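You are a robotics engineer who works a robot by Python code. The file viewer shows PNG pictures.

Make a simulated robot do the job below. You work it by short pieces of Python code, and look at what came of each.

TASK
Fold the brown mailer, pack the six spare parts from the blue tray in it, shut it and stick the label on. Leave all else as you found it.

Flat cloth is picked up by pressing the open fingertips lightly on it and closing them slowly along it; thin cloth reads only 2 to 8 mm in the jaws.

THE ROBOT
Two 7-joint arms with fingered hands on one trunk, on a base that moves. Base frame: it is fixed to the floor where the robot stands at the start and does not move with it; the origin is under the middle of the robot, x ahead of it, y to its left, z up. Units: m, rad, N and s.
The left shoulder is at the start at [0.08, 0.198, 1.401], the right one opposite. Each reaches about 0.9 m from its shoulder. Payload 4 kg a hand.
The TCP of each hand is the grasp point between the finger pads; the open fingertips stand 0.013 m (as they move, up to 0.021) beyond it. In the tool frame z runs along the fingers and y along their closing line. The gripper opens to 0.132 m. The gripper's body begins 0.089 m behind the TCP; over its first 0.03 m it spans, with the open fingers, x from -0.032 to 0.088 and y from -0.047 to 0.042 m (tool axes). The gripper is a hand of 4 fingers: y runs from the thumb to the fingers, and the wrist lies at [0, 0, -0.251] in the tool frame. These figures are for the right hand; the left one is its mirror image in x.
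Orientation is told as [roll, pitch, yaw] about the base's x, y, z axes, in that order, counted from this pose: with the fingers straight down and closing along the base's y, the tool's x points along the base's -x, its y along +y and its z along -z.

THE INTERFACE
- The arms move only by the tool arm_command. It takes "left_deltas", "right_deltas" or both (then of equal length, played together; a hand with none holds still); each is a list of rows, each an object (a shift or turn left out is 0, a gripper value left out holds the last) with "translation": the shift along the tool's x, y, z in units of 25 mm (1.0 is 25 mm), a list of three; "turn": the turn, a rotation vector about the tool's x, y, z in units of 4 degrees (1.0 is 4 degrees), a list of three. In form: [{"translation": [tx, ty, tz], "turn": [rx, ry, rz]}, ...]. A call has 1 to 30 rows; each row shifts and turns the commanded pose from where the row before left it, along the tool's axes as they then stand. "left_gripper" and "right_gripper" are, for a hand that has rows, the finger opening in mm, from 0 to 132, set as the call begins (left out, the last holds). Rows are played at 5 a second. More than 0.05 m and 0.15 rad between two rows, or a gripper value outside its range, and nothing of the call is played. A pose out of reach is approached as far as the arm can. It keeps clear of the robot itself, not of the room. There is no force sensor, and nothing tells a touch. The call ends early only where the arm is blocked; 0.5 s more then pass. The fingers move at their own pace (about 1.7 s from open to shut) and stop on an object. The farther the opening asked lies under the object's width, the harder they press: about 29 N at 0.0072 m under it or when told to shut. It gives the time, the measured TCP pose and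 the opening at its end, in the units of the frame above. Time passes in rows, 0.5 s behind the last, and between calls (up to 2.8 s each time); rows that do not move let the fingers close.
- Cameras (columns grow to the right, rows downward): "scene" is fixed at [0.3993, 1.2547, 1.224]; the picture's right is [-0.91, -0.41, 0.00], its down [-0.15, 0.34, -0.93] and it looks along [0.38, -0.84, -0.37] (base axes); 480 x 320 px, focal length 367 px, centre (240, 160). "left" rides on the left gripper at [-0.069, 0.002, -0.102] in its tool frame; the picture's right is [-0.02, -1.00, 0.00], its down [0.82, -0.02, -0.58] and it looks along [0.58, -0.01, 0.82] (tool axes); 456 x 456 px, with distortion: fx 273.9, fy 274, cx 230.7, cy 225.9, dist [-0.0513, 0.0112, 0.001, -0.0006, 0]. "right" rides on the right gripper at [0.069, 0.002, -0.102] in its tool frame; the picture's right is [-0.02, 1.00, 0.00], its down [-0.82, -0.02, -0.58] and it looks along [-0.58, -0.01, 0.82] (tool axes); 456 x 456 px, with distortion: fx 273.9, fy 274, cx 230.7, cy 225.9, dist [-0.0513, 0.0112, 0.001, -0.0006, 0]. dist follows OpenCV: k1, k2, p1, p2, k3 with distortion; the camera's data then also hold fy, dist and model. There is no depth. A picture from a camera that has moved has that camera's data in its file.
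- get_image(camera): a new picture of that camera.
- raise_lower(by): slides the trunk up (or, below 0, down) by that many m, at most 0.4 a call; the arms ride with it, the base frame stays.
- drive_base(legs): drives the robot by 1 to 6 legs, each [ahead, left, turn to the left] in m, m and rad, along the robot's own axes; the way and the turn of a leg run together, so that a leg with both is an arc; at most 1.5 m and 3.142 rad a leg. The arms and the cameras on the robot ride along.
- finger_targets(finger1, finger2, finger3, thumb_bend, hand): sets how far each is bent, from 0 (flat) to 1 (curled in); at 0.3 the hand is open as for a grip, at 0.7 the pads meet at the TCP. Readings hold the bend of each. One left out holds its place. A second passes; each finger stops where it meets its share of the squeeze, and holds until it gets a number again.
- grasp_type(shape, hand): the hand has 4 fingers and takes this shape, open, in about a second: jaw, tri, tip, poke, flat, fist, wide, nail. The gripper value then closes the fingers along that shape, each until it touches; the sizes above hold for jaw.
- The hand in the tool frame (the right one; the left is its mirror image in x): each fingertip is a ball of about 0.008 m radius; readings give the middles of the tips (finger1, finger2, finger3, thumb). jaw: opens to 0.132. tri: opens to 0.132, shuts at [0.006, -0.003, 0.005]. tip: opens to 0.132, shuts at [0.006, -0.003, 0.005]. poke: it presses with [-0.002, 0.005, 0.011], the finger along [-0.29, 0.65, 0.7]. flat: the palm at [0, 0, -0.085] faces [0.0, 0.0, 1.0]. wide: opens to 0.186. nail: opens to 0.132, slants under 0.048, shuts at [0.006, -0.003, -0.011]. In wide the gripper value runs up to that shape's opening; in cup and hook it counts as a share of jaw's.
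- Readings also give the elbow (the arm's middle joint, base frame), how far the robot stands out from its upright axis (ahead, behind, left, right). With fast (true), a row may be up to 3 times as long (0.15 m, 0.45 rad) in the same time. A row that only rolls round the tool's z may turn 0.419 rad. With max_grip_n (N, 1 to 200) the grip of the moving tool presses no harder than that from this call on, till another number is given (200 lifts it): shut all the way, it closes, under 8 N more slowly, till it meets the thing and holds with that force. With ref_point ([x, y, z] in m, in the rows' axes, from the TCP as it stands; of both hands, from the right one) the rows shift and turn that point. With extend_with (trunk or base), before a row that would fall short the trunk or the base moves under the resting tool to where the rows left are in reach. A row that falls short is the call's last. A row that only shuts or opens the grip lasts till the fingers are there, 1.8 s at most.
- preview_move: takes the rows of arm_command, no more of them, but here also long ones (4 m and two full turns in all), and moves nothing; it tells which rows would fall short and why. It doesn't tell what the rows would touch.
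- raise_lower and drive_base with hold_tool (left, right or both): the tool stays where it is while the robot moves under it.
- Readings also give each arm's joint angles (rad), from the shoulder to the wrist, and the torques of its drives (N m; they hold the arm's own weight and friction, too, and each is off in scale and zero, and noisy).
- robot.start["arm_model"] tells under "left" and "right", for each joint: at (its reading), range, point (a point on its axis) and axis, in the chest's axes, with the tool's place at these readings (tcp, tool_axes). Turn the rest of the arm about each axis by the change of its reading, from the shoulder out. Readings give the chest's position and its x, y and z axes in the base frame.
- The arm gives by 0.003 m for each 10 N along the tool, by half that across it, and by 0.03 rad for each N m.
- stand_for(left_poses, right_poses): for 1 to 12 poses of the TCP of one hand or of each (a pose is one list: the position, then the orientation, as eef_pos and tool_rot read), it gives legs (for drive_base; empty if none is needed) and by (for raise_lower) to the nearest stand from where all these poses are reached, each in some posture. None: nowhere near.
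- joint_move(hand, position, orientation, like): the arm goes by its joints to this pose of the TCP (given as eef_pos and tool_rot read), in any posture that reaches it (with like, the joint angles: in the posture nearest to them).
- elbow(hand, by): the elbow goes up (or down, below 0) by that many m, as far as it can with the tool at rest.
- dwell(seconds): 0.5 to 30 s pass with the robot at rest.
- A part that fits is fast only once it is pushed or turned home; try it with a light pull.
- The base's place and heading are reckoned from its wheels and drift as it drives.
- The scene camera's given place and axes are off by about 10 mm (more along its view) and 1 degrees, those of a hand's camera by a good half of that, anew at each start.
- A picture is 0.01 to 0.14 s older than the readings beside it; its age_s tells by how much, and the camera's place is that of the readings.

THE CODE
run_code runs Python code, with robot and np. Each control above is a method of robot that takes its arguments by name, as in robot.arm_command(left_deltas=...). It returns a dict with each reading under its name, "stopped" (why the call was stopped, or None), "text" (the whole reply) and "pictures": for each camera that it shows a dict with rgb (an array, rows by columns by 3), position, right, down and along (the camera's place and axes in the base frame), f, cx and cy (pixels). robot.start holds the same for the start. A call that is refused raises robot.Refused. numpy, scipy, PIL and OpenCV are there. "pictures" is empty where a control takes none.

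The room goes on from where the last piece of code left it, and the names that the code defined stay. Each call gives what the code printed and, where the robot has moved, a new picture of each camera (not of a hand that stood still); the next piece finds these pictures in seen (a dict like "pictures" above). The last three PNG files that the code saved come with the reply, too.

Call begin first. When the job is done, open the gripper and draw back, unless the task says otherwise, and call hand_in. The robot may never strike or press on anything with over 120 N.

Request:
begin()

```text
The code runs in /workdir/runs/start0.
clock: 0.0
left_eef_pos: [0.3383, 0.4075, 1.0089]
left_tool_rot: [0.0, 0.001, 0.0]
left_grip_width: 0.1317
left_shape: jaw
left_bend: [0.3, 0.3, 0.3, 0.3]
left_fingertips: [[-0.0174, 0.0736, 0.0056], [0.0179, 0.0745, 0.0049], [0.0177, -0.0743, 0.0053], [-0.0182, -0.0736, 0.0048]]
left_joint angles: [0.681, -0.681, 1.45, 1.204, 1.063, -2.599, 1.951]
left_joint torques: [0.06, 5.95, 11.89, 5.03, -0.02, 0.22, 0.18]
left_elbow: [0.1073, 0.2214, 1.1741]
right_eef_pos: [0.318, 0.0016, 0.9708]
right_tool_rot: [0.0, 0.0, 0.001]
right_grip_width: 0.132
right_shape: jaw
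right_bend: [0.3, 0.3, 0.3, 0.3]
right_fingertips: [[0.0181, 0.0734, 0.0051], [-0.0181, 0.0736, 0.005], [-0.0184, -0.0747, 0.0051], [0.0181, -0.0737, 0.0056]]
right_joint angles: [-0.696, -0.675, 1.215, 1.41, 1.012, -2.536, 0.136]
right_joint torques: [0.66, 5.8, 10.32, 4.9, -0.03, -0.16, 0.03]
right_elbow: [0.0906, -0.1892, 1.1488]
trunk travel left (down, up): [-0.811, 0.029]
robot x, y, heading: [0.0037, 0.0017, 0.0]
stands out: [0.434, 0.275, 0.491, 0.348]
chest position: [0.0012, 0.0015, 1.4003]
chest axes: [[1.0, 0.0, -0.0009], [0.0, 1.0, -0.0007], [0.0009, 0.0007, 1.0]]
at 0 s; pictures: scene, right, left
```

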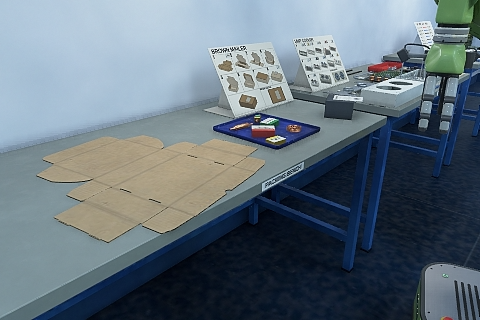

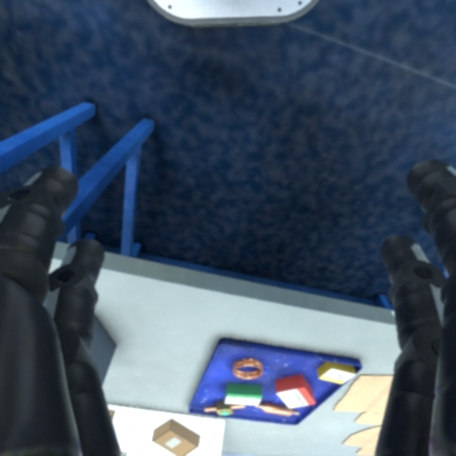

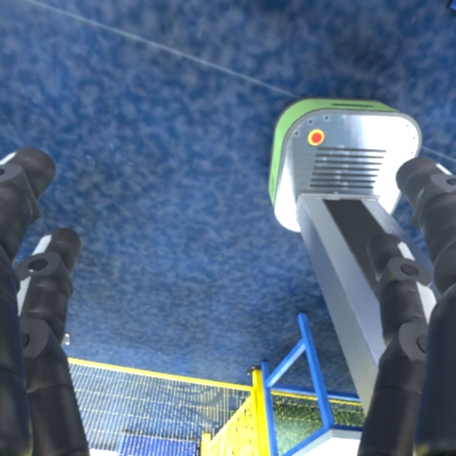

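```python
import numpy as np, cv2
from PIL import Image
s=robot.start
for k,v in s.items():
    if k not in('pictures','text'): print(k, v)
for k,p in s['pictures'].items():
    print(k,{a:(b if a!='rgb' else b.shape) for a,b in p.items()})
im=s['pictures']['scene']['rgb']
Image.fromarray(im).resize((1440,960),Image.LANCZOS).save('a.png')
Image.fromarray(im[30:150,190:370]).resize((1440,960),Image.LANCZOS).save('b.png')
```

```text
stopped None
clock 0.0
left_eef_pos [0.3383, 0.4075, 1.0089]
left_tool_rot [0.0, 0.001, 0.0]
left_grip_width 0.1317
left_shape jaw
left_bend [0.3, 0.3, 0.3, 0.3]
left_fingertips [[-0.0174, 0.0736, 0.0056], [0.0179, 0.0745, 0.0049], [0.0177, -0.0743, 0.0053], [-0.0182, -0.0736, 0.0048]]
left_joint angles [0.681, -0.681, 1.45, 1.204, 1.063, -2.599, 1.951]
left_joint torques [0.06, 5.95, 11.89, 5.03, -0.02, 0.22, 0.18]
left_elbow [0.1073, 0.2214, 1.1741]
right_eef_pos [0.318, 0.0016, 0.9708]
right_tool_rot [0.0, 0.0, 0.001]
right_grip_width 0.132
right_shape jaw
right_bend [0.3, 0.3, 0.3, 0.3]
right_fingertips [[0.0181, 0.0734, 0.0051], [-0.0181, 0.0736, 0.005], [-0.0184, -0.0747, 0.0051], [0.0181, -0.0737, 0.0056]]
right_joint angles [-0.696, -0.675, 1.215, 1.41, 1.012, -2.536, 0.136]
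right_joint torques [0.66, 5.8, 10.32, 4.9, -0.03, -0.16, 0.03]
right_elbow [0.0906, -0.1892, 1.1488]
trunk travel left (down, up) [-0.811, 0.029]
robot x, y, heading [0.0037, 0.0017, 0.0]
stands out [0.434, 0.275, 0.491, 0.348]
chest position [0.0012, 0.0015, 1.4003]
chest axes [[1.0, 0.0, -0.0009], [0.0, 1.0, -0.0007], [0.0009, 0.0007, 1.0]]
arm_model {'left': {'at': [0.68085, -0.68068, 1.45054, 1.20445, 1.06203, -2.59827, 1.95198], 'range': [[-1.8675, 1.8675], [-1.15192, 2.16421], [-0.45379, 1.65806], [0.03491, 2.56563], [-2.86234, 2.86234], [-2.86234, 2.86234], [-3.00197, 3.00197]], 'point': [[0.0786, 0.1965, 0.1004], [0.0787, 0.1966, 0.0003], [-0.0033, 0.1301, -0.1303], [0.1077, 0.2201, -0.2256], [0.1885, 0.2855, -0.2203], [0.3367, 0.4056, -0.1387], [0.3367, 0.4057, -0.2087]], 'axis': [[-0.0009, -0.0007, 1.0], [0.6295, -0.777, 0.0001], [0.6295, -0.777, 0.0001], [0.6295, -0.777, 0.0001], [-0.7143, -0.5787, -0.3936], [-0.3231, -0.8045, 0.4984], [-0.0013, -0.0017, 1.0]], 'slides': [False, False, False, False, False, False, False], 'tcp': [0.337, 0.406, -0.39], 'tool_axes': [[-1.0, 0.0004, -0.0013], [0.0004, 1.0, 0.0017], [0.0013, 0.0017, -1.0]]}, 'right': {'at': [-0.69604, -0.67632, 1.21423, 1.40935, 1.01159, -2.53631, 0.13683], 'range': [[-1.8675, 1.8675], [-1.15192, 2.16421], [-0.45379, 1.65806], [0.03491, 2.56563], [-2.86234, 2.86234], [-2.86234, 2.86234], [-3.00197, 3.00197]], 'point': [[0.0786, -0.1986, 0.1001], [0.0787, -0.1985, 0.0001], [-0.0019, -0.2658, -0.131], [0.088, -0.1907, -0.2566], [0.1679, -0.124, -0.2541], [0.3159, -0.0003, -0.1776], [0.3161, -0.0003, -0.2476]], 'axis': [[0.0009, 0.0007, -1.0], [0.6412, -0.7674, 0.0001], [0.6412, -0.7674, 0.0001], [0.6412, -0.7674, 0.0001], [0.7133, 0.596, 0.3688], [0.8591, 0.1191, -0.4978], [0.0027, 0.0007, -1.0]], 'slides':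 [False, False, False, False, False, False, False], 'tcp': [0.3165, -0.0002, -0.429], 'tool_axes': [[-1.0, -0.0008, -0.0027], [-0.0008, 1.0, 0.0007], [0.0027, 0.0007, -1.0]]}}
scene {'position': array([0.3993, 1.2547, 1.224 ]), 'right': array([-0.9103, -0.4139,  0.    ]), 'down': array([-0.155 ,  0.3409, -0.9272]), 'along': array([ 0.3838, -0.8441, -0.3745]), 'f': 366.8, 'cx': 240.0, 'cy': 160.0, 'age_s': 0.065, 'rgb': (320, 480, 3)}
right {'position': array([0.2486, 0.0013, 1.0718]), 'right': array([ 0.0259,  0.9997, -0.003 ]), 'down': array([ 0.8155, -0.0193,  0.5784]), 'along': array([ 0.5782, -0.0174, -0.8158]), 'f': 273.9, 'cx': 230.7, 'cy': 225.9, 'fy': 274.0, 'dist': array([-0.0513,  0.0112,  0.001 , -0.0006,  0.    ]), 'model': 'radial', 'age_s': 0.024, 'rgb': (456, 456, 3)}
left {'position': array([0.4073, 0.4102, 1.1121]), 'right': array([ 0.0236, -0.9997, -0.0016]), 'down': array([-0.816 , -0.0202,  0.5777]), 'along': array([-0.5775, -0.0124, -0.8163]), 'f': 273.9, 'cx': 230.7, 'cy': 225.9, 'fy': 274.0, 'dist': array([-0.0513,  0.0112,  0.001 , -0.0006,  0.    ]), 'model': 'radial', 'age_s': 0.056, 'rgb': (456, 456, 3)}
at 0 s; pictures: a.png, b.png
```

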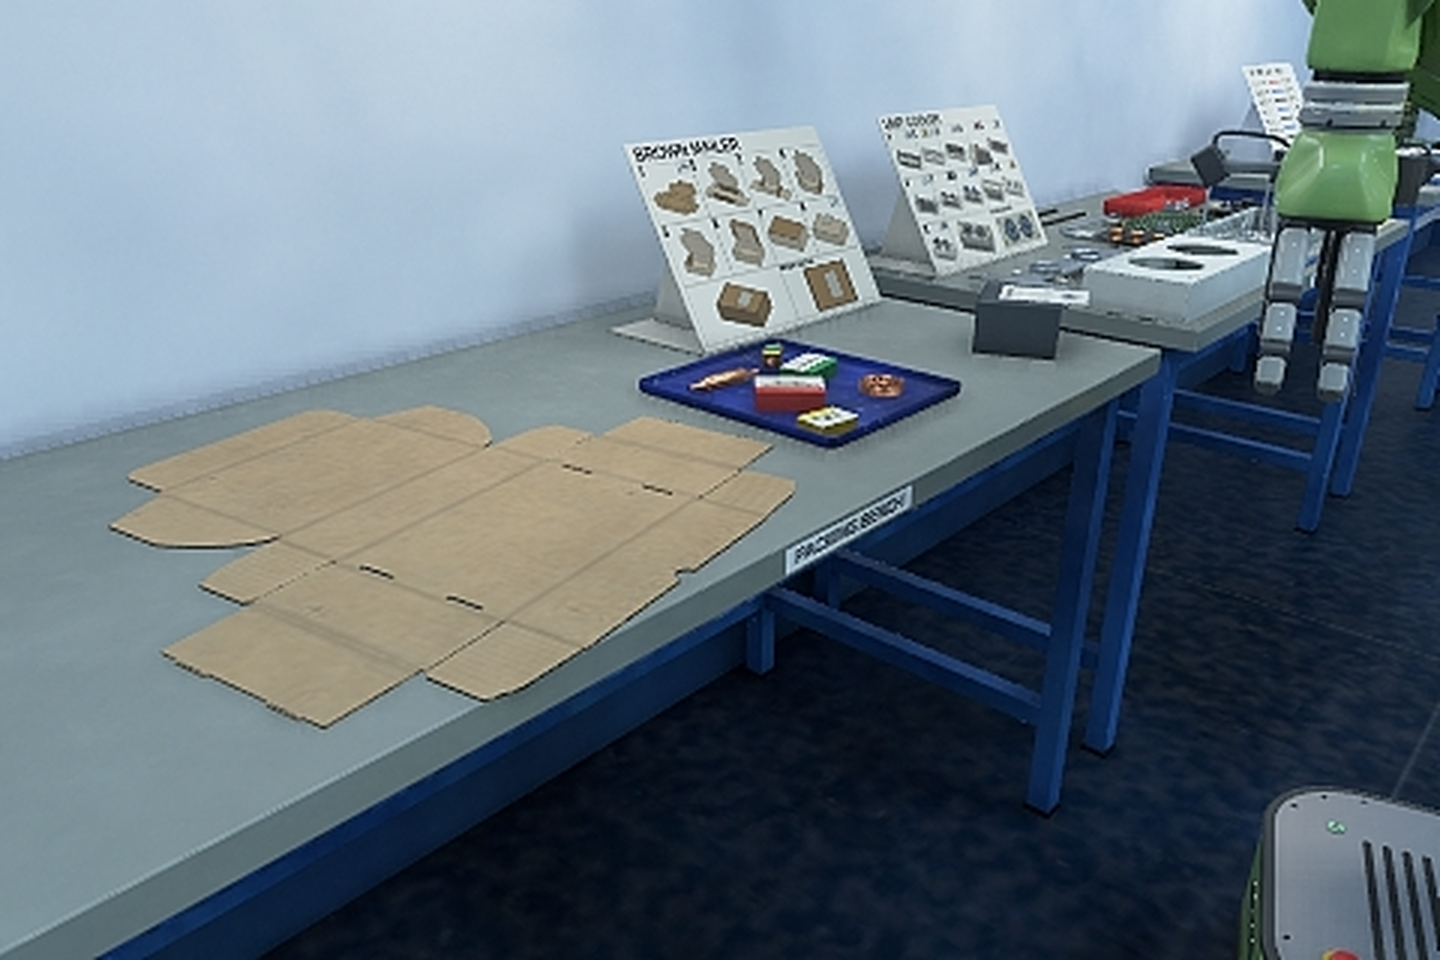

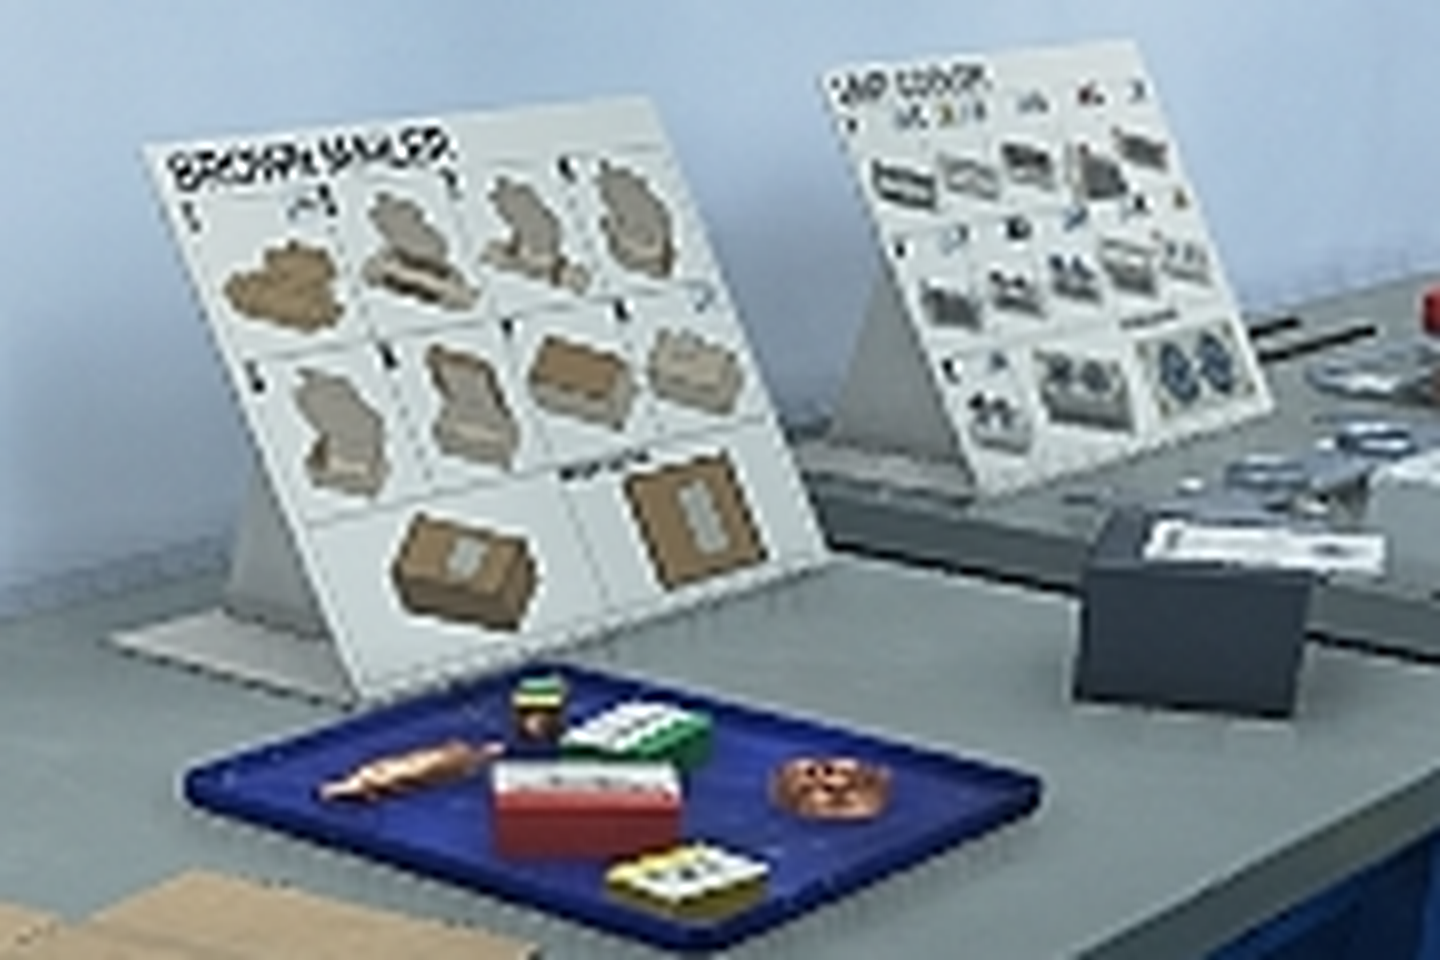

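```python
lib = r'''
import numpy as np, cv2
from PIL import Image, ImageDraw
from scipy.spatial.transform import Rotation as Rot
R0=np.diag([-1.,1.,-1.])
def rpy2R(r): return Rot.from_euler('xyz',r).as_matrix()@R0
def R2rpy(R): return Rot.from_matrix(R@R0.T).as_euler('xyz')
def unit(v):
    v=np.array(v,float); return v/np.linalg.norm(v)
def Kd(p):
    K=np.array([[p['f'],0,p['cx']],[0,p.get('fy',p['f']),p['cy']],[0,0,1.]])
    d=np.array(p.get('dist',np.zeros(5)),float)
    return K,d
def camR(p): return np.array([p['right'],p['down'],p['along']],float).T
def ray(p,u,v):
    K,d=Kd(p)
    x=cv2.undistortPoints(np.array([[[u,v]]],float),K,d)[0,0]
    return np.array(p['position'],float), unit(camR(p)@np.array([x[0],x[1],1.]))
def onz(p,u,v,z):
    o,d=ray(p,u,v); return o+d*(z-o[2])/d[2]
def onplane(p,u,v,P,n):
    o,d=ray(p,u,v); n=np.array(n,float); return o+d*((np.array(P)-o)@n)/(d@n)
def tri(*obs):
    A=np.zeros((3,3));b=np.zeros(3);rs=[]
    for p,u,v in obs:
        o,d=ray(p,u,v);M=np.eye(3)-np.outer(d,d);A+=M;b+=M@o;rs.append((o,M))
    X=np.linalg.solve(A,b)
    return X,[round(float(np.linalg.norm(M@(X-o))),4) for o,M in rs]
def proj(p,X):
    X=np.atleast_2d(np.array(X,float));K,d=Kd(p)
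    c=(X-np.array(p['position']))@camR(p)
    x=c[:,0]/c[:,2];y=c[:,1]/c[:,2];r2=x*x+y*y
    k=1+d[0]*r2+d[1]*r2**2+d[4]*r2**3
    xd=x*k+2*d[2]*x*y+d[3]*(r2+2*x*x);yd=y*k+d[2]*(r2+2*y*y)+2*d[3]*x*y
    uv=np.stack([K[0,0]*xd+K[0,2],K[1,1]*yd+K[1,2]],1)
    uv[(c[:,2]<=0.005)|(r2>4)]=-1e4
    return uv
def zoom(p,name,box=None,s=None,grid=True,marks=None,rot=False):
    im=p['rgb'];H,W=im.shape[:2]
    if box is None: box=(0,0,W,H)
    x0,y0,x1,y1=[int(a) for a in box]
    x0=max(x0,0);y0=max(y0,0);x1=min(x1,W);y1=min(y1,H)
    if s is None: s=max(1,int(1100/max(x1-x0,y1-y0)))
    I=Image.fromarray(im[y0:y1,x0:x1]).resize(((x1-x0)*s,(y1-y0)*s),Image.BICUBIC)
    d=ImageDraw.Draw(I)
    if grid:
        st=10 if s>=6 else (20 if s>=3 else 50)
        for x in range((x0//st+1)*st,x1,st):
            X=(x-x0+.5)*s; d.line([X,0,X,8],fill=(255,255,0)); d.text((X-8,9),str(x),fill=(255,255,0))
            for y in range((y0//st+1)*st,y1,st):
                Y=(y-y0+.5)*s; d.point([(X,Y),(X+1,Y),(X-1,Y),(X,Y+1),(X,Y-1)],fill=(255,0,255))
        for y in range((y0//st+1)*st,y1,st):
            Y=(y-y0+.5)*s; d.line([0,Y,8,Y],fill=(255,255,0)); d.text((10,Y-5),str(y),fill=(255,255,0))
    if marks is not None:
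        for u,v in proj(p,marks):
            X=(u-x0+.5)*s;Y=(v-y0+.5)*s; d.ellipse([X-3,Y-3,X+3,Y+3],outline=(255,0,0))
    if rot: I=I.rotate(180)
    I.save(name)
'''
open('lib.py','w').write(lib); exec(lib)
P0=robot.start['pictures']
zoom(P0['right'],'a.png',(60,230,456,456),s=3)
zoom(P0['scene'],'b.png',(190,70,400,180),s=6)
```

```text
at 0 s; pictures: a.png, b.png
```

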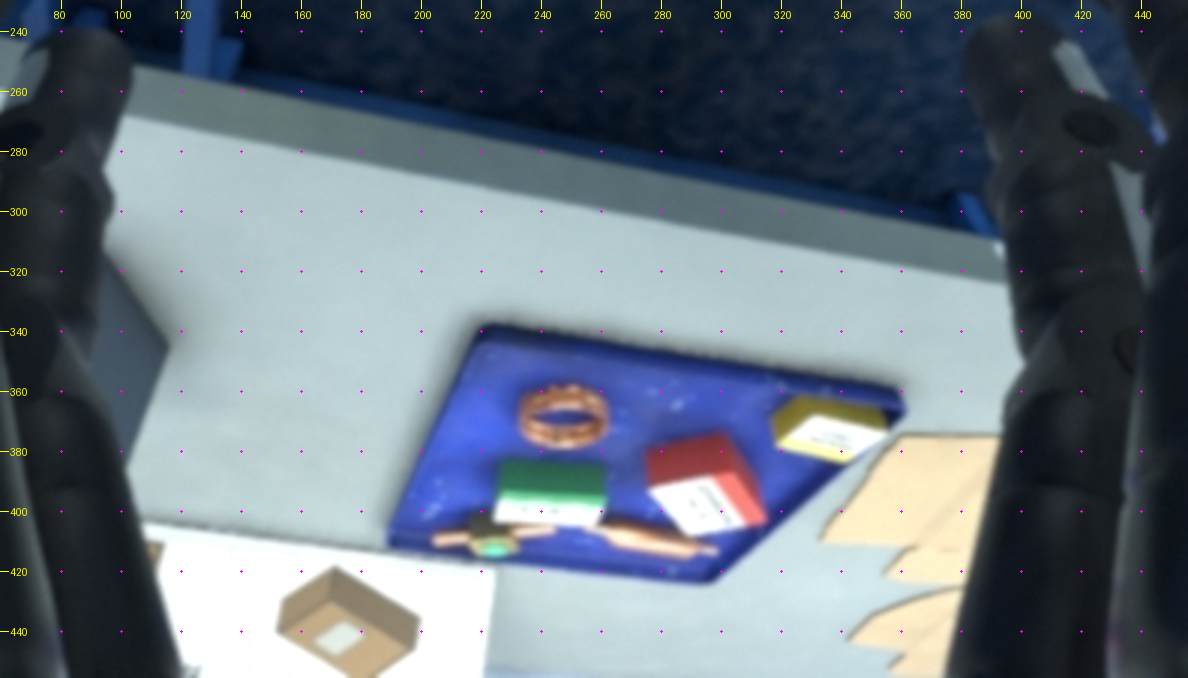

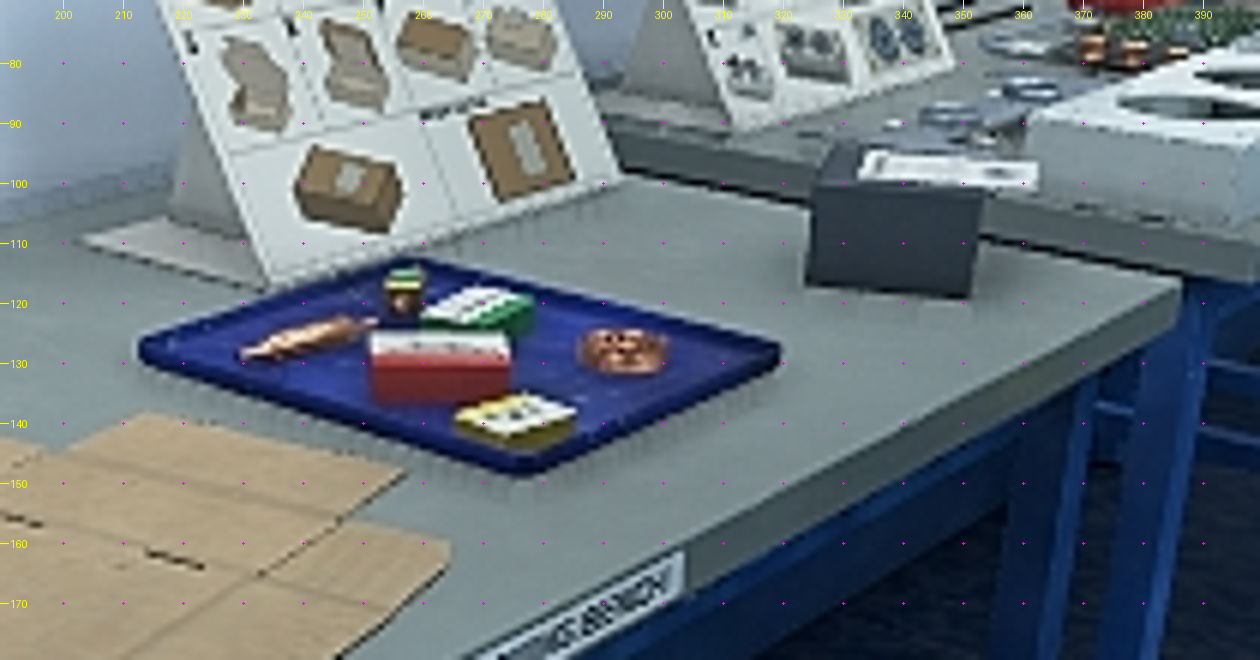

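```python
S,Rr=P0['scene'],P0['right']
print(tri((S,319,128),(Rr,220,340)))
print(tri((S,276.5,146),(Rr,361,364)))
print(tri((S,212.5,127),(Rr,297,423)))
print(tri((S,257,147.5),(Rr,360,375)))
print(tri((S,213,138.5),(Rr,333,410)))
print(tri((S,293,127),(Rr,247.5,369)))
for z in (0.83,0.85):
  print(z)
  for n,(u,v) in dict(tabcorner=(386,116.5),tabedge=(0,306),c1=(108,242),c2=(54,218),c3=(162,233),c4=(265,161),c5=(257,147.5),c6=(213,138.5),lid1=(42,158),lid2=(108,136),s1=(233,117.5),s2=(293,99),blk=(351,119),blk2=(324,117)).items():
    print(n,onz(S,u,v,z).round(3))
```

```text
(array([ 0.66306965, -0.02894965,  0.82432583]), [0.0093, 0.0093])
(array([0.73992309, 0.22184335, 0.82747902]), [0.0073, 0.0073])
(array([1.01294546, 0.13936868, 0.83021049]), [0.0092, 0.0092])
(array([0.79906481, 0.23874756, 0.81902687]), [0.0073, 0.0073])
(array([0.96773135, 0.2200487 , 0.81890698]), [0.008, 0.008])
(array([0.74810928, 0.0169388 , 0.82993437]), [0.0092, 0.0092])
0.83
tabcorner [ 0.459 -0.308  0.83 ]
tabedge [0.886 1.023 0.83 ]
c1 [0.858 0.836 0.83 ]
c2 [1.02  0.816 0.83 ]
c3 [0.784 0.77  0.83 ]
c4 [0.735 0.344 0.83 ]
c5 [0.798 0.249 0.83 ]
c6 [0.965 0.229 0.83 ]
lid1 [1.334 0.591 0.83 ]
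lid2 [1.305 0.354 0.83 ]
s1 [ 1.018 -0.037  0.83 ]
s2 [ 0.897 -0.463  0.83 ]
blk [ 0.582 -0.211  0.83 ]
blk2 [ 0.686 -0.196  0.83 ]
0.85
tabcorner [ 0.456 -0.229  0.85 ]
tabedge [0.861 1.035 0.85 ]
c1 [0.834 0.857 0.85 ]
c2 [0.988 0.838 0.85 ]
c3 [0.765 0.794 0.85 ]
c4 [0.718 0.39  0.85 ]
c5 [0.778 0.3   0.85 ]
c6 [0.937 0.281 0.85 ]
lid1 [1.286 0.624 0.85 ]
lid2 [1.259 0.4   0.85 ]
s1 [0.986 0.028 0.85 ]
s2 [ 0.871 -0.376  0.85 ]
blk [ 0.573 -0.136  0.85 ]
blk2 [ 0.672 -0.123  0.85 ]
at 0 s; pictures: none, as the robot has not moved
```

```python
lib2 = r'''
st=dict(robot.start)
cmd={}
def upd(r):
    for k,v in r.items():
        if k!='pictures': st[k]=v
    if r.get('stopped'): print('STOPPED:',r['stopped'])
    return r
def meas(h): return np.array(st[h+'_eef_pos'],float), rpy2R(st[h+'_tool_rot'])
def sync(h=None):
    for a in ([h] if h else ['left','right']): cmd[a]=meas(a)
def interp(p0,R0_,p1,R1,step=0.02,astep=0.1,n=None):
    rv=Rot.from_matrix(R0_.T@R1).as_rotvec()
    if n is None: n=max(1,int(np.ceil(max(np.linalg.norm(p1-p0)/step,np.linalg.norm(rv)/astep)-1e-6)))
    return [(p0+(p1-p0)*i/n,R0_@Rot.from_rotvec(rv*i/n).as_matrix()) for i in range(1,n+1)]
def torows(p,R,poses):
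    rows=[]
    for q,Q in poses:
        rows.append({'translation':[float(a) for a in R.T@(q-p)/0.025],'turn':[float(a) for a in Rot.from_matrix(R.T@Q).as_rotvec()/np.radians(4)]})
        p,R=q,Q
    return rows
def show():
    for h in('left','right'):
        print(h,np.round(st[h+'_eef_pos'],4),np.round(st[h+'_tool_rot'],3),'w',st[h+'_grip_width'],'q',st[h+'_joint angles'])
    print('base',st['robot x, y, heading'],'chest',st['chest position'],'t',st['clock'])
'''
open('lib2.py','w').write(lib2); exec(lib2)
sync()
p,R=cmd['right']
r=upd(robot.arm_command(right_deltas=torows(p,R,interp(p,R,np.array([0.33,-0.15,1.10]),R,step=0.04)),
   left_deltas=torows(*cmd['left'],interp(*cmd['left'],np.array([0.33,0.30,1.10]),cmd['left'][1],n=5))))
print(r['text']); print(r['pictures'].keys())
r=upd(robot.drive_base(legs=[[0,0,-0.31]]))
print(r['text'])
```

```text
clock: 1.3
left_eef_pos: [0.3359, 0.3843, 1.0289]
left_tool_rot: [0.002, 0.003, 0.0]
left_grip_width: 0.1317
left_shape: jaw
left_bend: [0.3, 0.3, 0.3, 0.3]
left_fingertips: [[-0.0174, 0.0736, 0.0056], [0.0179, 0.0745, 0.0049], [0.0177, -0.0743, 0.0053], [-0.0182, -0.0736, 0.0048]]
left_joint angles: [0.63, -0.726, 1.47, 1.299, 1.227, -2.789, 2.168]
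left_joint torques: [0.61, 5.49, 11.96, 4.97, 0.05, 0.21, 0.16]
left_elbow: [0.1056, 0.2146, 1.1751]
left hand out of reach, approached as far as the arm can: row 2 (row 2: the arm would meet the robot's body; short by 0.029 m and 0.0 rad)
right_eef_pos: [0.3219, -0.0591, 1.0235]
right_tool_rot: [0.003, -0.003, 0.003]
right_grip_width: 0.132
right_shape: jaw
right_bend: [0.3, 0.3, 0.3, 0.3]
right_fingertips: [[0.0181, 0.0734, 0.0051], [-0.0181, 0.0736, 0.005], [-0.0184, -0.0747, 0.0051], [0.0181, -0.0737, 0.0056]]
right_joint angles: [-0.515, -0.916, 1.484, 1.452, 1.159, -2.709, 0.101]
right_joint torques: [0.35, 4.95, 10.39, 4.62, -0.03, -0.18, 0.06]
right_elbow: [0.0686, -0.2038, 1.1739]
left joints allow a turn about the tool's z of: [5.236, 0.0]
right joints allow a turn about the tool's z of: [2.967, -3.142]
trunk travel left (down, up): [-0.811, 0.029]
robot x, y, heading: [0.0036, 0.0016, 0.0]
stands out: [0.431, 0.275, 0.468, 0.341]
chest position: [0.0015, 0.0001, 1.3988]
chest axes: [[1.0, 0.0001, -0.0004], [-0.0001, 1.0, 0.0], [0.0004, 0.0, 1.0]]
dict_keys([])
clock: 2.6
left_eef_pos: [0.4418, 0.2575, 1.0277]
left_tool_rot: [0.002, 0.005, -0.322]
left_grip_width: 0.1317
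left_shape: jaw
left_bend: [0.3, 0.3, 0.3, 0.3]
left_fingertips: [[-0.0174, 0.0736, 0.0056], [0.0179, 0.0745, 0.0049], [0.0177, -0.0743, 0.0053], [-0.0182, -0.0736, 0.0048]]
left_joint angles: [0.628, -0.726, 1.473, 1.295, 1.227, -2.791, 2.169]
left_joint torques: [0.51, 5.37, 11.26, 5.27, -0.02, 0.27, 0.15]
left_elbow: [0.1675, 0.1717, 1.1714]
right_eef_pos: [0.2873, -0.1585, 1.0225]
right_tool_rot: [-0.001, 0.0, -0.321]
right_grip_width: 0.132
right_shape: jaw
right_bend: [0.3, 0.3, 0.3, 0.3]
right_fingertips: [[0.0181, 0.0734, 0.0051], [-0.0181, 0.0736, 0.005], [-0.0184, -0.0747, 0.0051], [0.0181, -0.0737, 0.0056]]
right_joint angles: [-0.518, -0.915, 1.485, 1.447, 1.157, -2.71, 0.105]
right_joint torques: [0.57, 4.52, 10.37, 4.85, -0.03, -0.11, 0.08]
right_elbow: [0.0021, -0.2146, 1.1751]
trunk travel left (down, up): [-0.808, 0.032]
robot x, y, heading: [-0.0031, -0.0027, -0.323]
stands out: [0.432, 0.275, 0.467, 0.342]
chest position: [0.0021, -0.0006, 1.3996]
chest axes: [[0.9486, -0.3164, -0.0009], [0.3164, 0.9486, 0.0002], [0.0007, -0.0005, 1.0]]
at 3 s; pictures: scene, right, left
```

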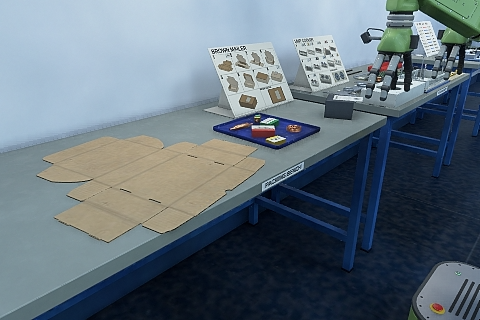

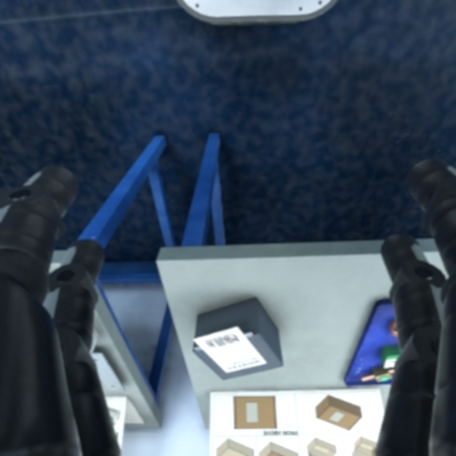

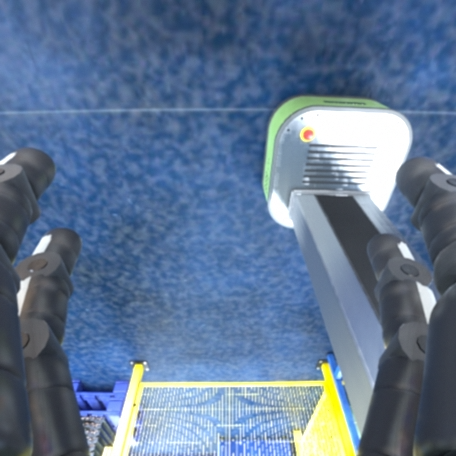

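```python
lib3 = r'''
AM=robot.start['arm_model']
def fk_chest(h,q,allpts=False):
    m=AM[h]; R=np.eye(3); t=np.zeros(3); pts=[];axs=[]
    for i in range(7):
        a=np.array(m['axis'][i]);a=a/np.linalg.norm(a);p=np.array(m['point'][i])
        pts.append(R@p+t);axs.append(R@a)
        Ri=Rot.from_rotvec(a*(q[i]-m['at'][i])).as_matrix()
        t=t+R@(p-Ri@p);R=R@Ri
    P=R@np.array(m['tcp'])+t; Rt=R@np.array(m['tool_axes']).T
    return (P,Rt,np.array(pts),np.array(axs)) if allpts else (P,Rt)
def chest(): return np.array(st['chest position']),np.array(st['chest axes']).T
def Rz(a): return Rot.from_rotvec([0,0,a]).as_matrix()
def Ry(a): return Rot.from_rotvec([0,a,0]).as_matrix()
def Rx(a): return Rot.from_rotvec([a,0,0]).as_matrix()
TH=-0.32
RW=Rz(TH)
def W2B(p): return np.array(p,float)@RW.T
def B2W(p): return np.array(p,float)@RW
def Wrot(r): return RW@rpy2R(r)
def Wpose(h):
    p,R=meas(h); return B2W(p),RW.T@R
def picW(p):
    q=dict(p)
    for k in('position','right','down','along'): q[k]=B2W(p[k])
    return q
def snap(c): return picW(robot.get_image(camera=c)['pictures'][c])
def showW():
    for h in('left','right'):
        p,R=Wpose(h);print(h,np.round(p,4),np.round(R2rpy(R),3),'w',st[h+'_grip_width'],'q',st[h+'_joint angles'])
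    b=st['robot x, y, heading'];print('base',B2W([b[0],b[1],0])[:2].round(3),round(b[2]-TH,3),'chest z',st['chest position'][2],'t',st['clock'])
def notes(r):
    for l in r['text'].split('\n'):
        k=l.split(':')[0]
        if k not in r and 'joints allow' not in l and l.strip(): print('!!',l)
    return r
'''
open('lib3.py','w').write(lib3); exec(lib3)
for h in('left','right'):
    P,Rt=fk_chest(h,st[h+'_joint angles']);c,C=chest();print(c+C@P,R2rpy(C@Rt),st[h+'_eef_pos'])
    P,Rt,pts,axs=fk_chest(h,np.zeros(7),True);print(pts.round(3),axs.round(2),P.round(3),Rt.round(2))
print([k for k in r.keys()])
showW()
r=notes(upd(robot.grasp_type(shape='wide',hand='right')))
sync()
p,R=cmd['right']
tgt=W2B([0.62,-0.1,1.10]);Rt=Wrot([0,-0.5,0])
print(robot.preview_move(right_deltas=torows(p,R,interp(p,R,tgt,Rt,step=0.04)))['text'])
```

```text
[0.44135923 0.25763267 1.03078261] [ 0.00324857  0.00192202 -0.32464332] [0.4418, 0.2575, 1.0277]
[[ 0.079  0.196  0.1  ]
 [ 0.079  0.197  0.   ]
 [ 0.079  0.197 -0.168]
 [ 0.115  0.197 -0.336]
 [ 0.079  0.197 -0.433]
 [ 0.079  0.197 -0.641]
 [ 0.079  0.197 -0.711]] [[-0.   -0.    1.  ]
 [ 0.   -1.   -0.  ]
 [ 0.   -1.   -0.  ]
 [ 0.   -1.   -0.  ]
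 [-0.   -0.    1.  ]
 [-0.   -0.87  0.5 ]
 [-0.   -0.    1.  ]] [ 0.079  0.197 -0.892] [[-0.  1.  0.]
 [ 1.  0.  0.]
 [ 0.  0. -1.]]
[ 0.2875724  -0.15935394  1.02316567] [ 0.0006802  -0.00112996 -0.32224304] [0.2873, -0.1585, 1.0225]
[[ 0.079 -0.199  0.1  ]
 [ 0.079 -0.199  0.   ]
 [ 0.079 -0.198 -0.168]
 [ 0.115 -0.198 -0.336]
 [ 0.079 -0.198 -0.433]
 [ 0.079 -0.198 -0.641]
 [ 0.079 -0.198 -0.711]] [[ 0.    0.   -1.  ]
 [ 0.   -1.   -0.  ]
 [ 0.   -1.   -0.  ]
 [ 0.   -1.   -0.  ]
 [ 0.    0.   -1.  ]
 [ 0.   -0.87 -0.5 ]
 [ 0.    0.   -1.  ]] [ 0.079 -0.198 -0.892] [[-0.  1.  0.]
 [ 1.  0.  0.]
 [ 0.  0. -1.]]
['stopped', 'text', 'clock', 'left_eef_pos', 'left_tool_rot', 'left_grip_width', 'left_shape', 'left_bend', 'left_fingertips', 'left_joint angles', 'left_joint torques', 'left_elbow', 'right_eef_pos', 'right_tool_rot', 'right_grip_width', 'right_shape', 'right_bend', 'right_fingertips', 'right_joint angles', 'right_joint torques', 'right_elbow', 'trunk travel left (down, up)', 'robot x, y, heading', 'stands out', 'chest position', 'chest axes', 'pictures']
left [0.3384 0.3834 1.0277] [ 0.002  0.005 -0.002] w 0.1317 q [0.628, -0.726, 1.473, 1.295, 1.227, -2.791, 2.169]
right [ 0.3226 -0.0601  1.0225] [-0.001  0.    -0.001] w 0.132 q [-0.518, -0.915, 1.485, 1.447, 1.157, -2.71, 0.105]
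base [-0.002 -0.004] -0.003 chest z 1.3996 t 2.6
every row is in reach
right fingertips at the last pose, as now bent (base frame): [[0.567, -0.186, 1.102], [0.597, -0.196, 1.119], [0.533, -0.39, 1.119], [0.502, -0.379, 1.103]]
at 3 s; pictures: scene, right
```

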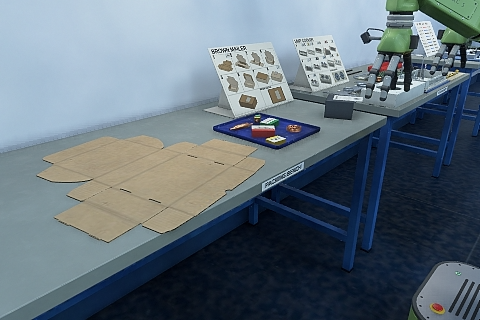

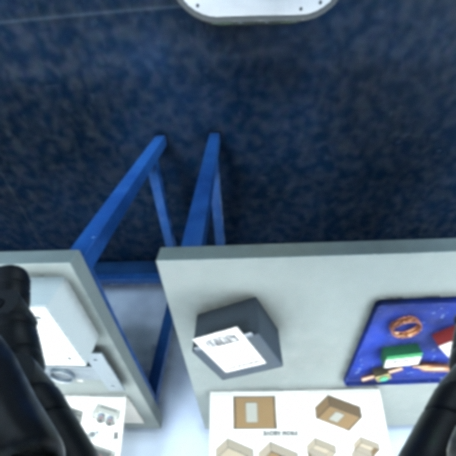

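```python
lib4 = r'''
def asR(r):
    r=np.array(r,float); return r if r.shape==(3,3) else rpy2R(r)
def sync(h=None):
    for a in ([h] if h else ['left','right']): cmd[a]=Wpose(a)
def plan(L=None,R=None,step=0.025,astep=0.1):
    # L,R: lists of (pos, rot) waypoints in the work frame; waypoint i of both are reached together
    W={h:w for h,w in(('left',L),('right',R)) if w is not None}
    for h in W:
        if isinstance(W[h],tuple): W[h]=[W[h]]
    N=max(len(w) for w in W.values())
    cur={h:cmd[h] for h in W}; out={h:[] for h in W}
    for i in range(N):
        tg={}
        for h in W:
            w=W[h][i] if i<len(W[h]) else None
            if w is None: tg[h]=cur[h]
            else: tg[h]=(cur[h][0] if w[0] is None else np.array(w[0],float), cur[h][1] if w[1] is None else asR(w[1]))
        n=max(len(interp(*cur[h],*tg[h],step=step,astep=astep)) for h in W)
        for h in W:
            out[h]+=interp(*cur[h],*tg[h],n=n);cur[h]=tg[h]
    return out
def prev(L=None,R=None,step=0.04,astep=0.14):
    out=plan(L,R,step,astep)
    k=max(1,int(np.ceil(len(list(out.values())[0])/30)))
    kw={h+'_deltas':torows(*cmd[h],out[h][::-1][::k][::-1]) for h in out}
    t=robot.preview_move(**kw)['text'];print('\n'.join(l for l in t.split('\n') if 'fingertips at' not in l));return 'every row is in reach' in t
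def go(L=None,R=None,lg=None,rg=None,step=0.025,astep=0.1,quiet=False,**kw):
    out=plan(L,R,step,astep); n=len(list(out.values())[0]); ok=True
    for i in range(0,n,30):
        a=dict(kw)
        for h in out: a[h+'_deltas']=torows(*cmd[h],out[h][i:i+30])
        if lg is not None: a['left_gripper']=lg
        if rg is not None: a['right_gripper']=rg
        r=notes(upd(robot.arm_command(**a)))
        if r['stopped'] or 'out of reach' in r['text']:
            for h in out: sync(h)
            ok=False;break
        for h in out: cmd[h]=out[h][i:i+30][-1]
    if not quiet:
        for h in out:
            p,Rm=Wpose(h);print(h,p.round(4),R2rpy(Rm).round(3),'err mm',((p-cmd[h][0])*1000).round(1),'rad',Rot.from_matrix(Rm@cmd[h][1].T).as_rotvec().round(3),'w',st[h+'_grip_width'])
    return ok
def drive(legs,**kw):
    r=notes(upd(robot.drive_base(legs=legs,**kw)));sync();return r
def lift(by,**kw):
    r=notes(upd(robot.raise_lower(by=by,**kw)));sync();return r
def shape(s,h):
    return notes(upd(robot.grasp_type(shape=s,hand=h)))
def jmove(h,p,r,like=None):
    kw={} if like is None else {'like':[float(a) for a in like]}
    r=notes(upd(robot.joint_move(hand=h,position=[float(a) for a in W2B(p)],orientation=[float(a) for a in R2rpy(RW@asR(r))],**kw)));sync(h);return r
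'''
open('lib4.py','w').write(lib4); exec(lib4)
sync()
go(R=([0.58,-0.1,1.10],[0,-0.45,0]),L=([0.45,0.40,1.06],[0,0,0]))
drive([[0.15,0.15,0]]);showW();print(st['stands out'])
```

```text
left [0.449  0.4003 1.0603] [ 0.     0.003 -0.002] err mm [-1.   0.3  0.3] rad [ 0.     0.003 -0.002] w 0.1317
right [ 0.5783 -0.1     1.099 ] [ 0.005 -0.449 -0.002] err mm [-1.7  0.  -1. ] rad [0.005 0.001 0.   ] w 0.1851
left [0.5993 0.549  1.0596] [-0.001  0.004 -0.002] w 0.1317 q [0.504, -0.255, 1.475, 0.808, 1.185, -2.74, 2.25]
right [0.7289 0.0492 1.0981] [ 0.006 -0.448 -0.001] w 0.1851 q [-0.244, -0.143, 1.119, 1.262, 0.707, -2.251, -0.562]
base [0.148 0.147] 0.001 chest z 1.3975 t 9.0
[0.602, 0.275, 0.485, 0.277]
at 9 s; pictures: scene, right, left
```

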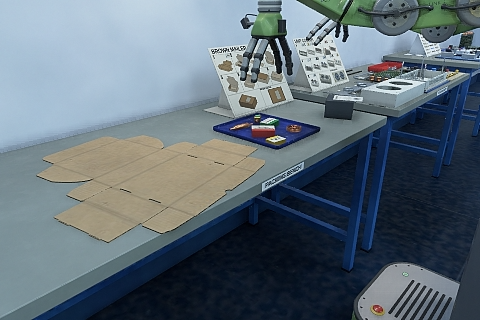

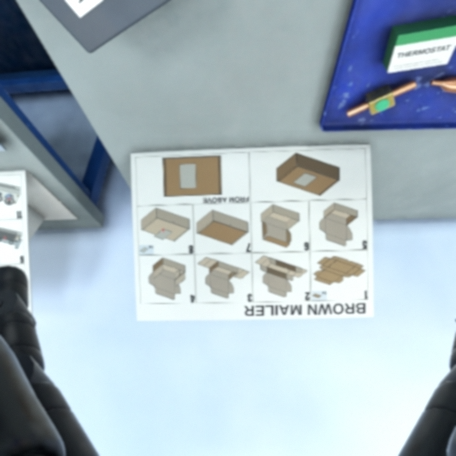

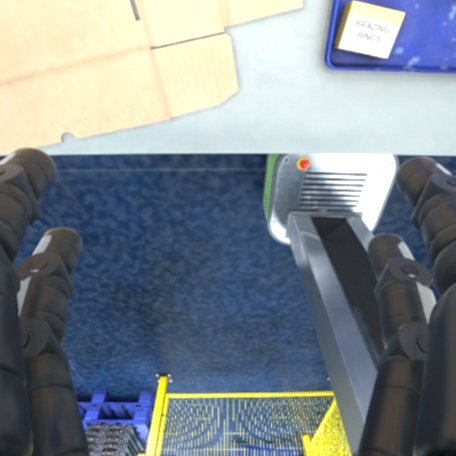

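```python
S=picW(seen['scene']);Rr=picW(seen['right'])
for a,b in [((233,117.5),(370,145)),((293,99),(131,153)),((208,48),(373,316)),((271.5,42),(137,320))]:
    print(tri((S,*a),(Rr,*b)))
prev(R=([0.88,0.08,1.02],[0,-0.45,0]))
```

```text
(array([0.96692354, 0.28879393, 0.82604693]), [0.0082, 0.0082])
(array([ 0.95988537, -0.11577195,  0.83733807]), [0.0082, 0.0082])
(array([1.10924126, 0.28705687, 1.08295426]), [0.0078, 0.0078])
(array([ 1.10949606, -0.12137413,  1.08241472]), [0.0094, 0.0094])
every row is in reach
at 9 s; pictures: scene
```

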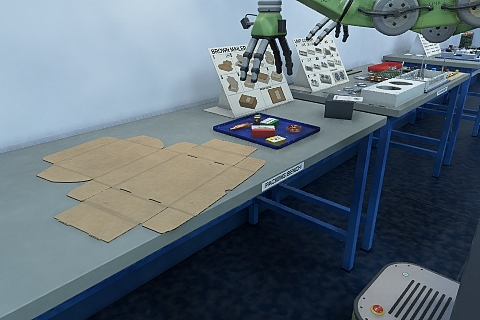

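```python
drive([[0.08,0.1,0]])
ok=prev(R=([0.965,0.17,1.035],[0,-0.45,0]))
if ok:
    go(R=([0.965,0.17,1.035],[0,-0.45,0]))
    b1=snap('right')
    go(R=([0.965,0.0,1.035],[0,-0.45,0]))
    b2=snap('right')
    zoom(b1,'a.png',s=3,grid=False,rot=True);zoom(b2,'b.png',s=3,grid=False,rot=True)
```

```text
every row is in reach
right [0.9649 0.1705 1.0357] [ 0.001 -0.45   0.005] err mm [-0.1  0.5  0.7] rad [0.001 0.    0.005] w 0.1851
right [ 9.6310e-01 -7.0000e-04  1.0371e+00] [ 0.004 -0.454  0.005] err mm [-1.9 -0.7  2.1] rad [ 0.004 -0.004  0.007] w 0.1851
at 15 s; pictures: scene, right, left, a.png, b.png
```

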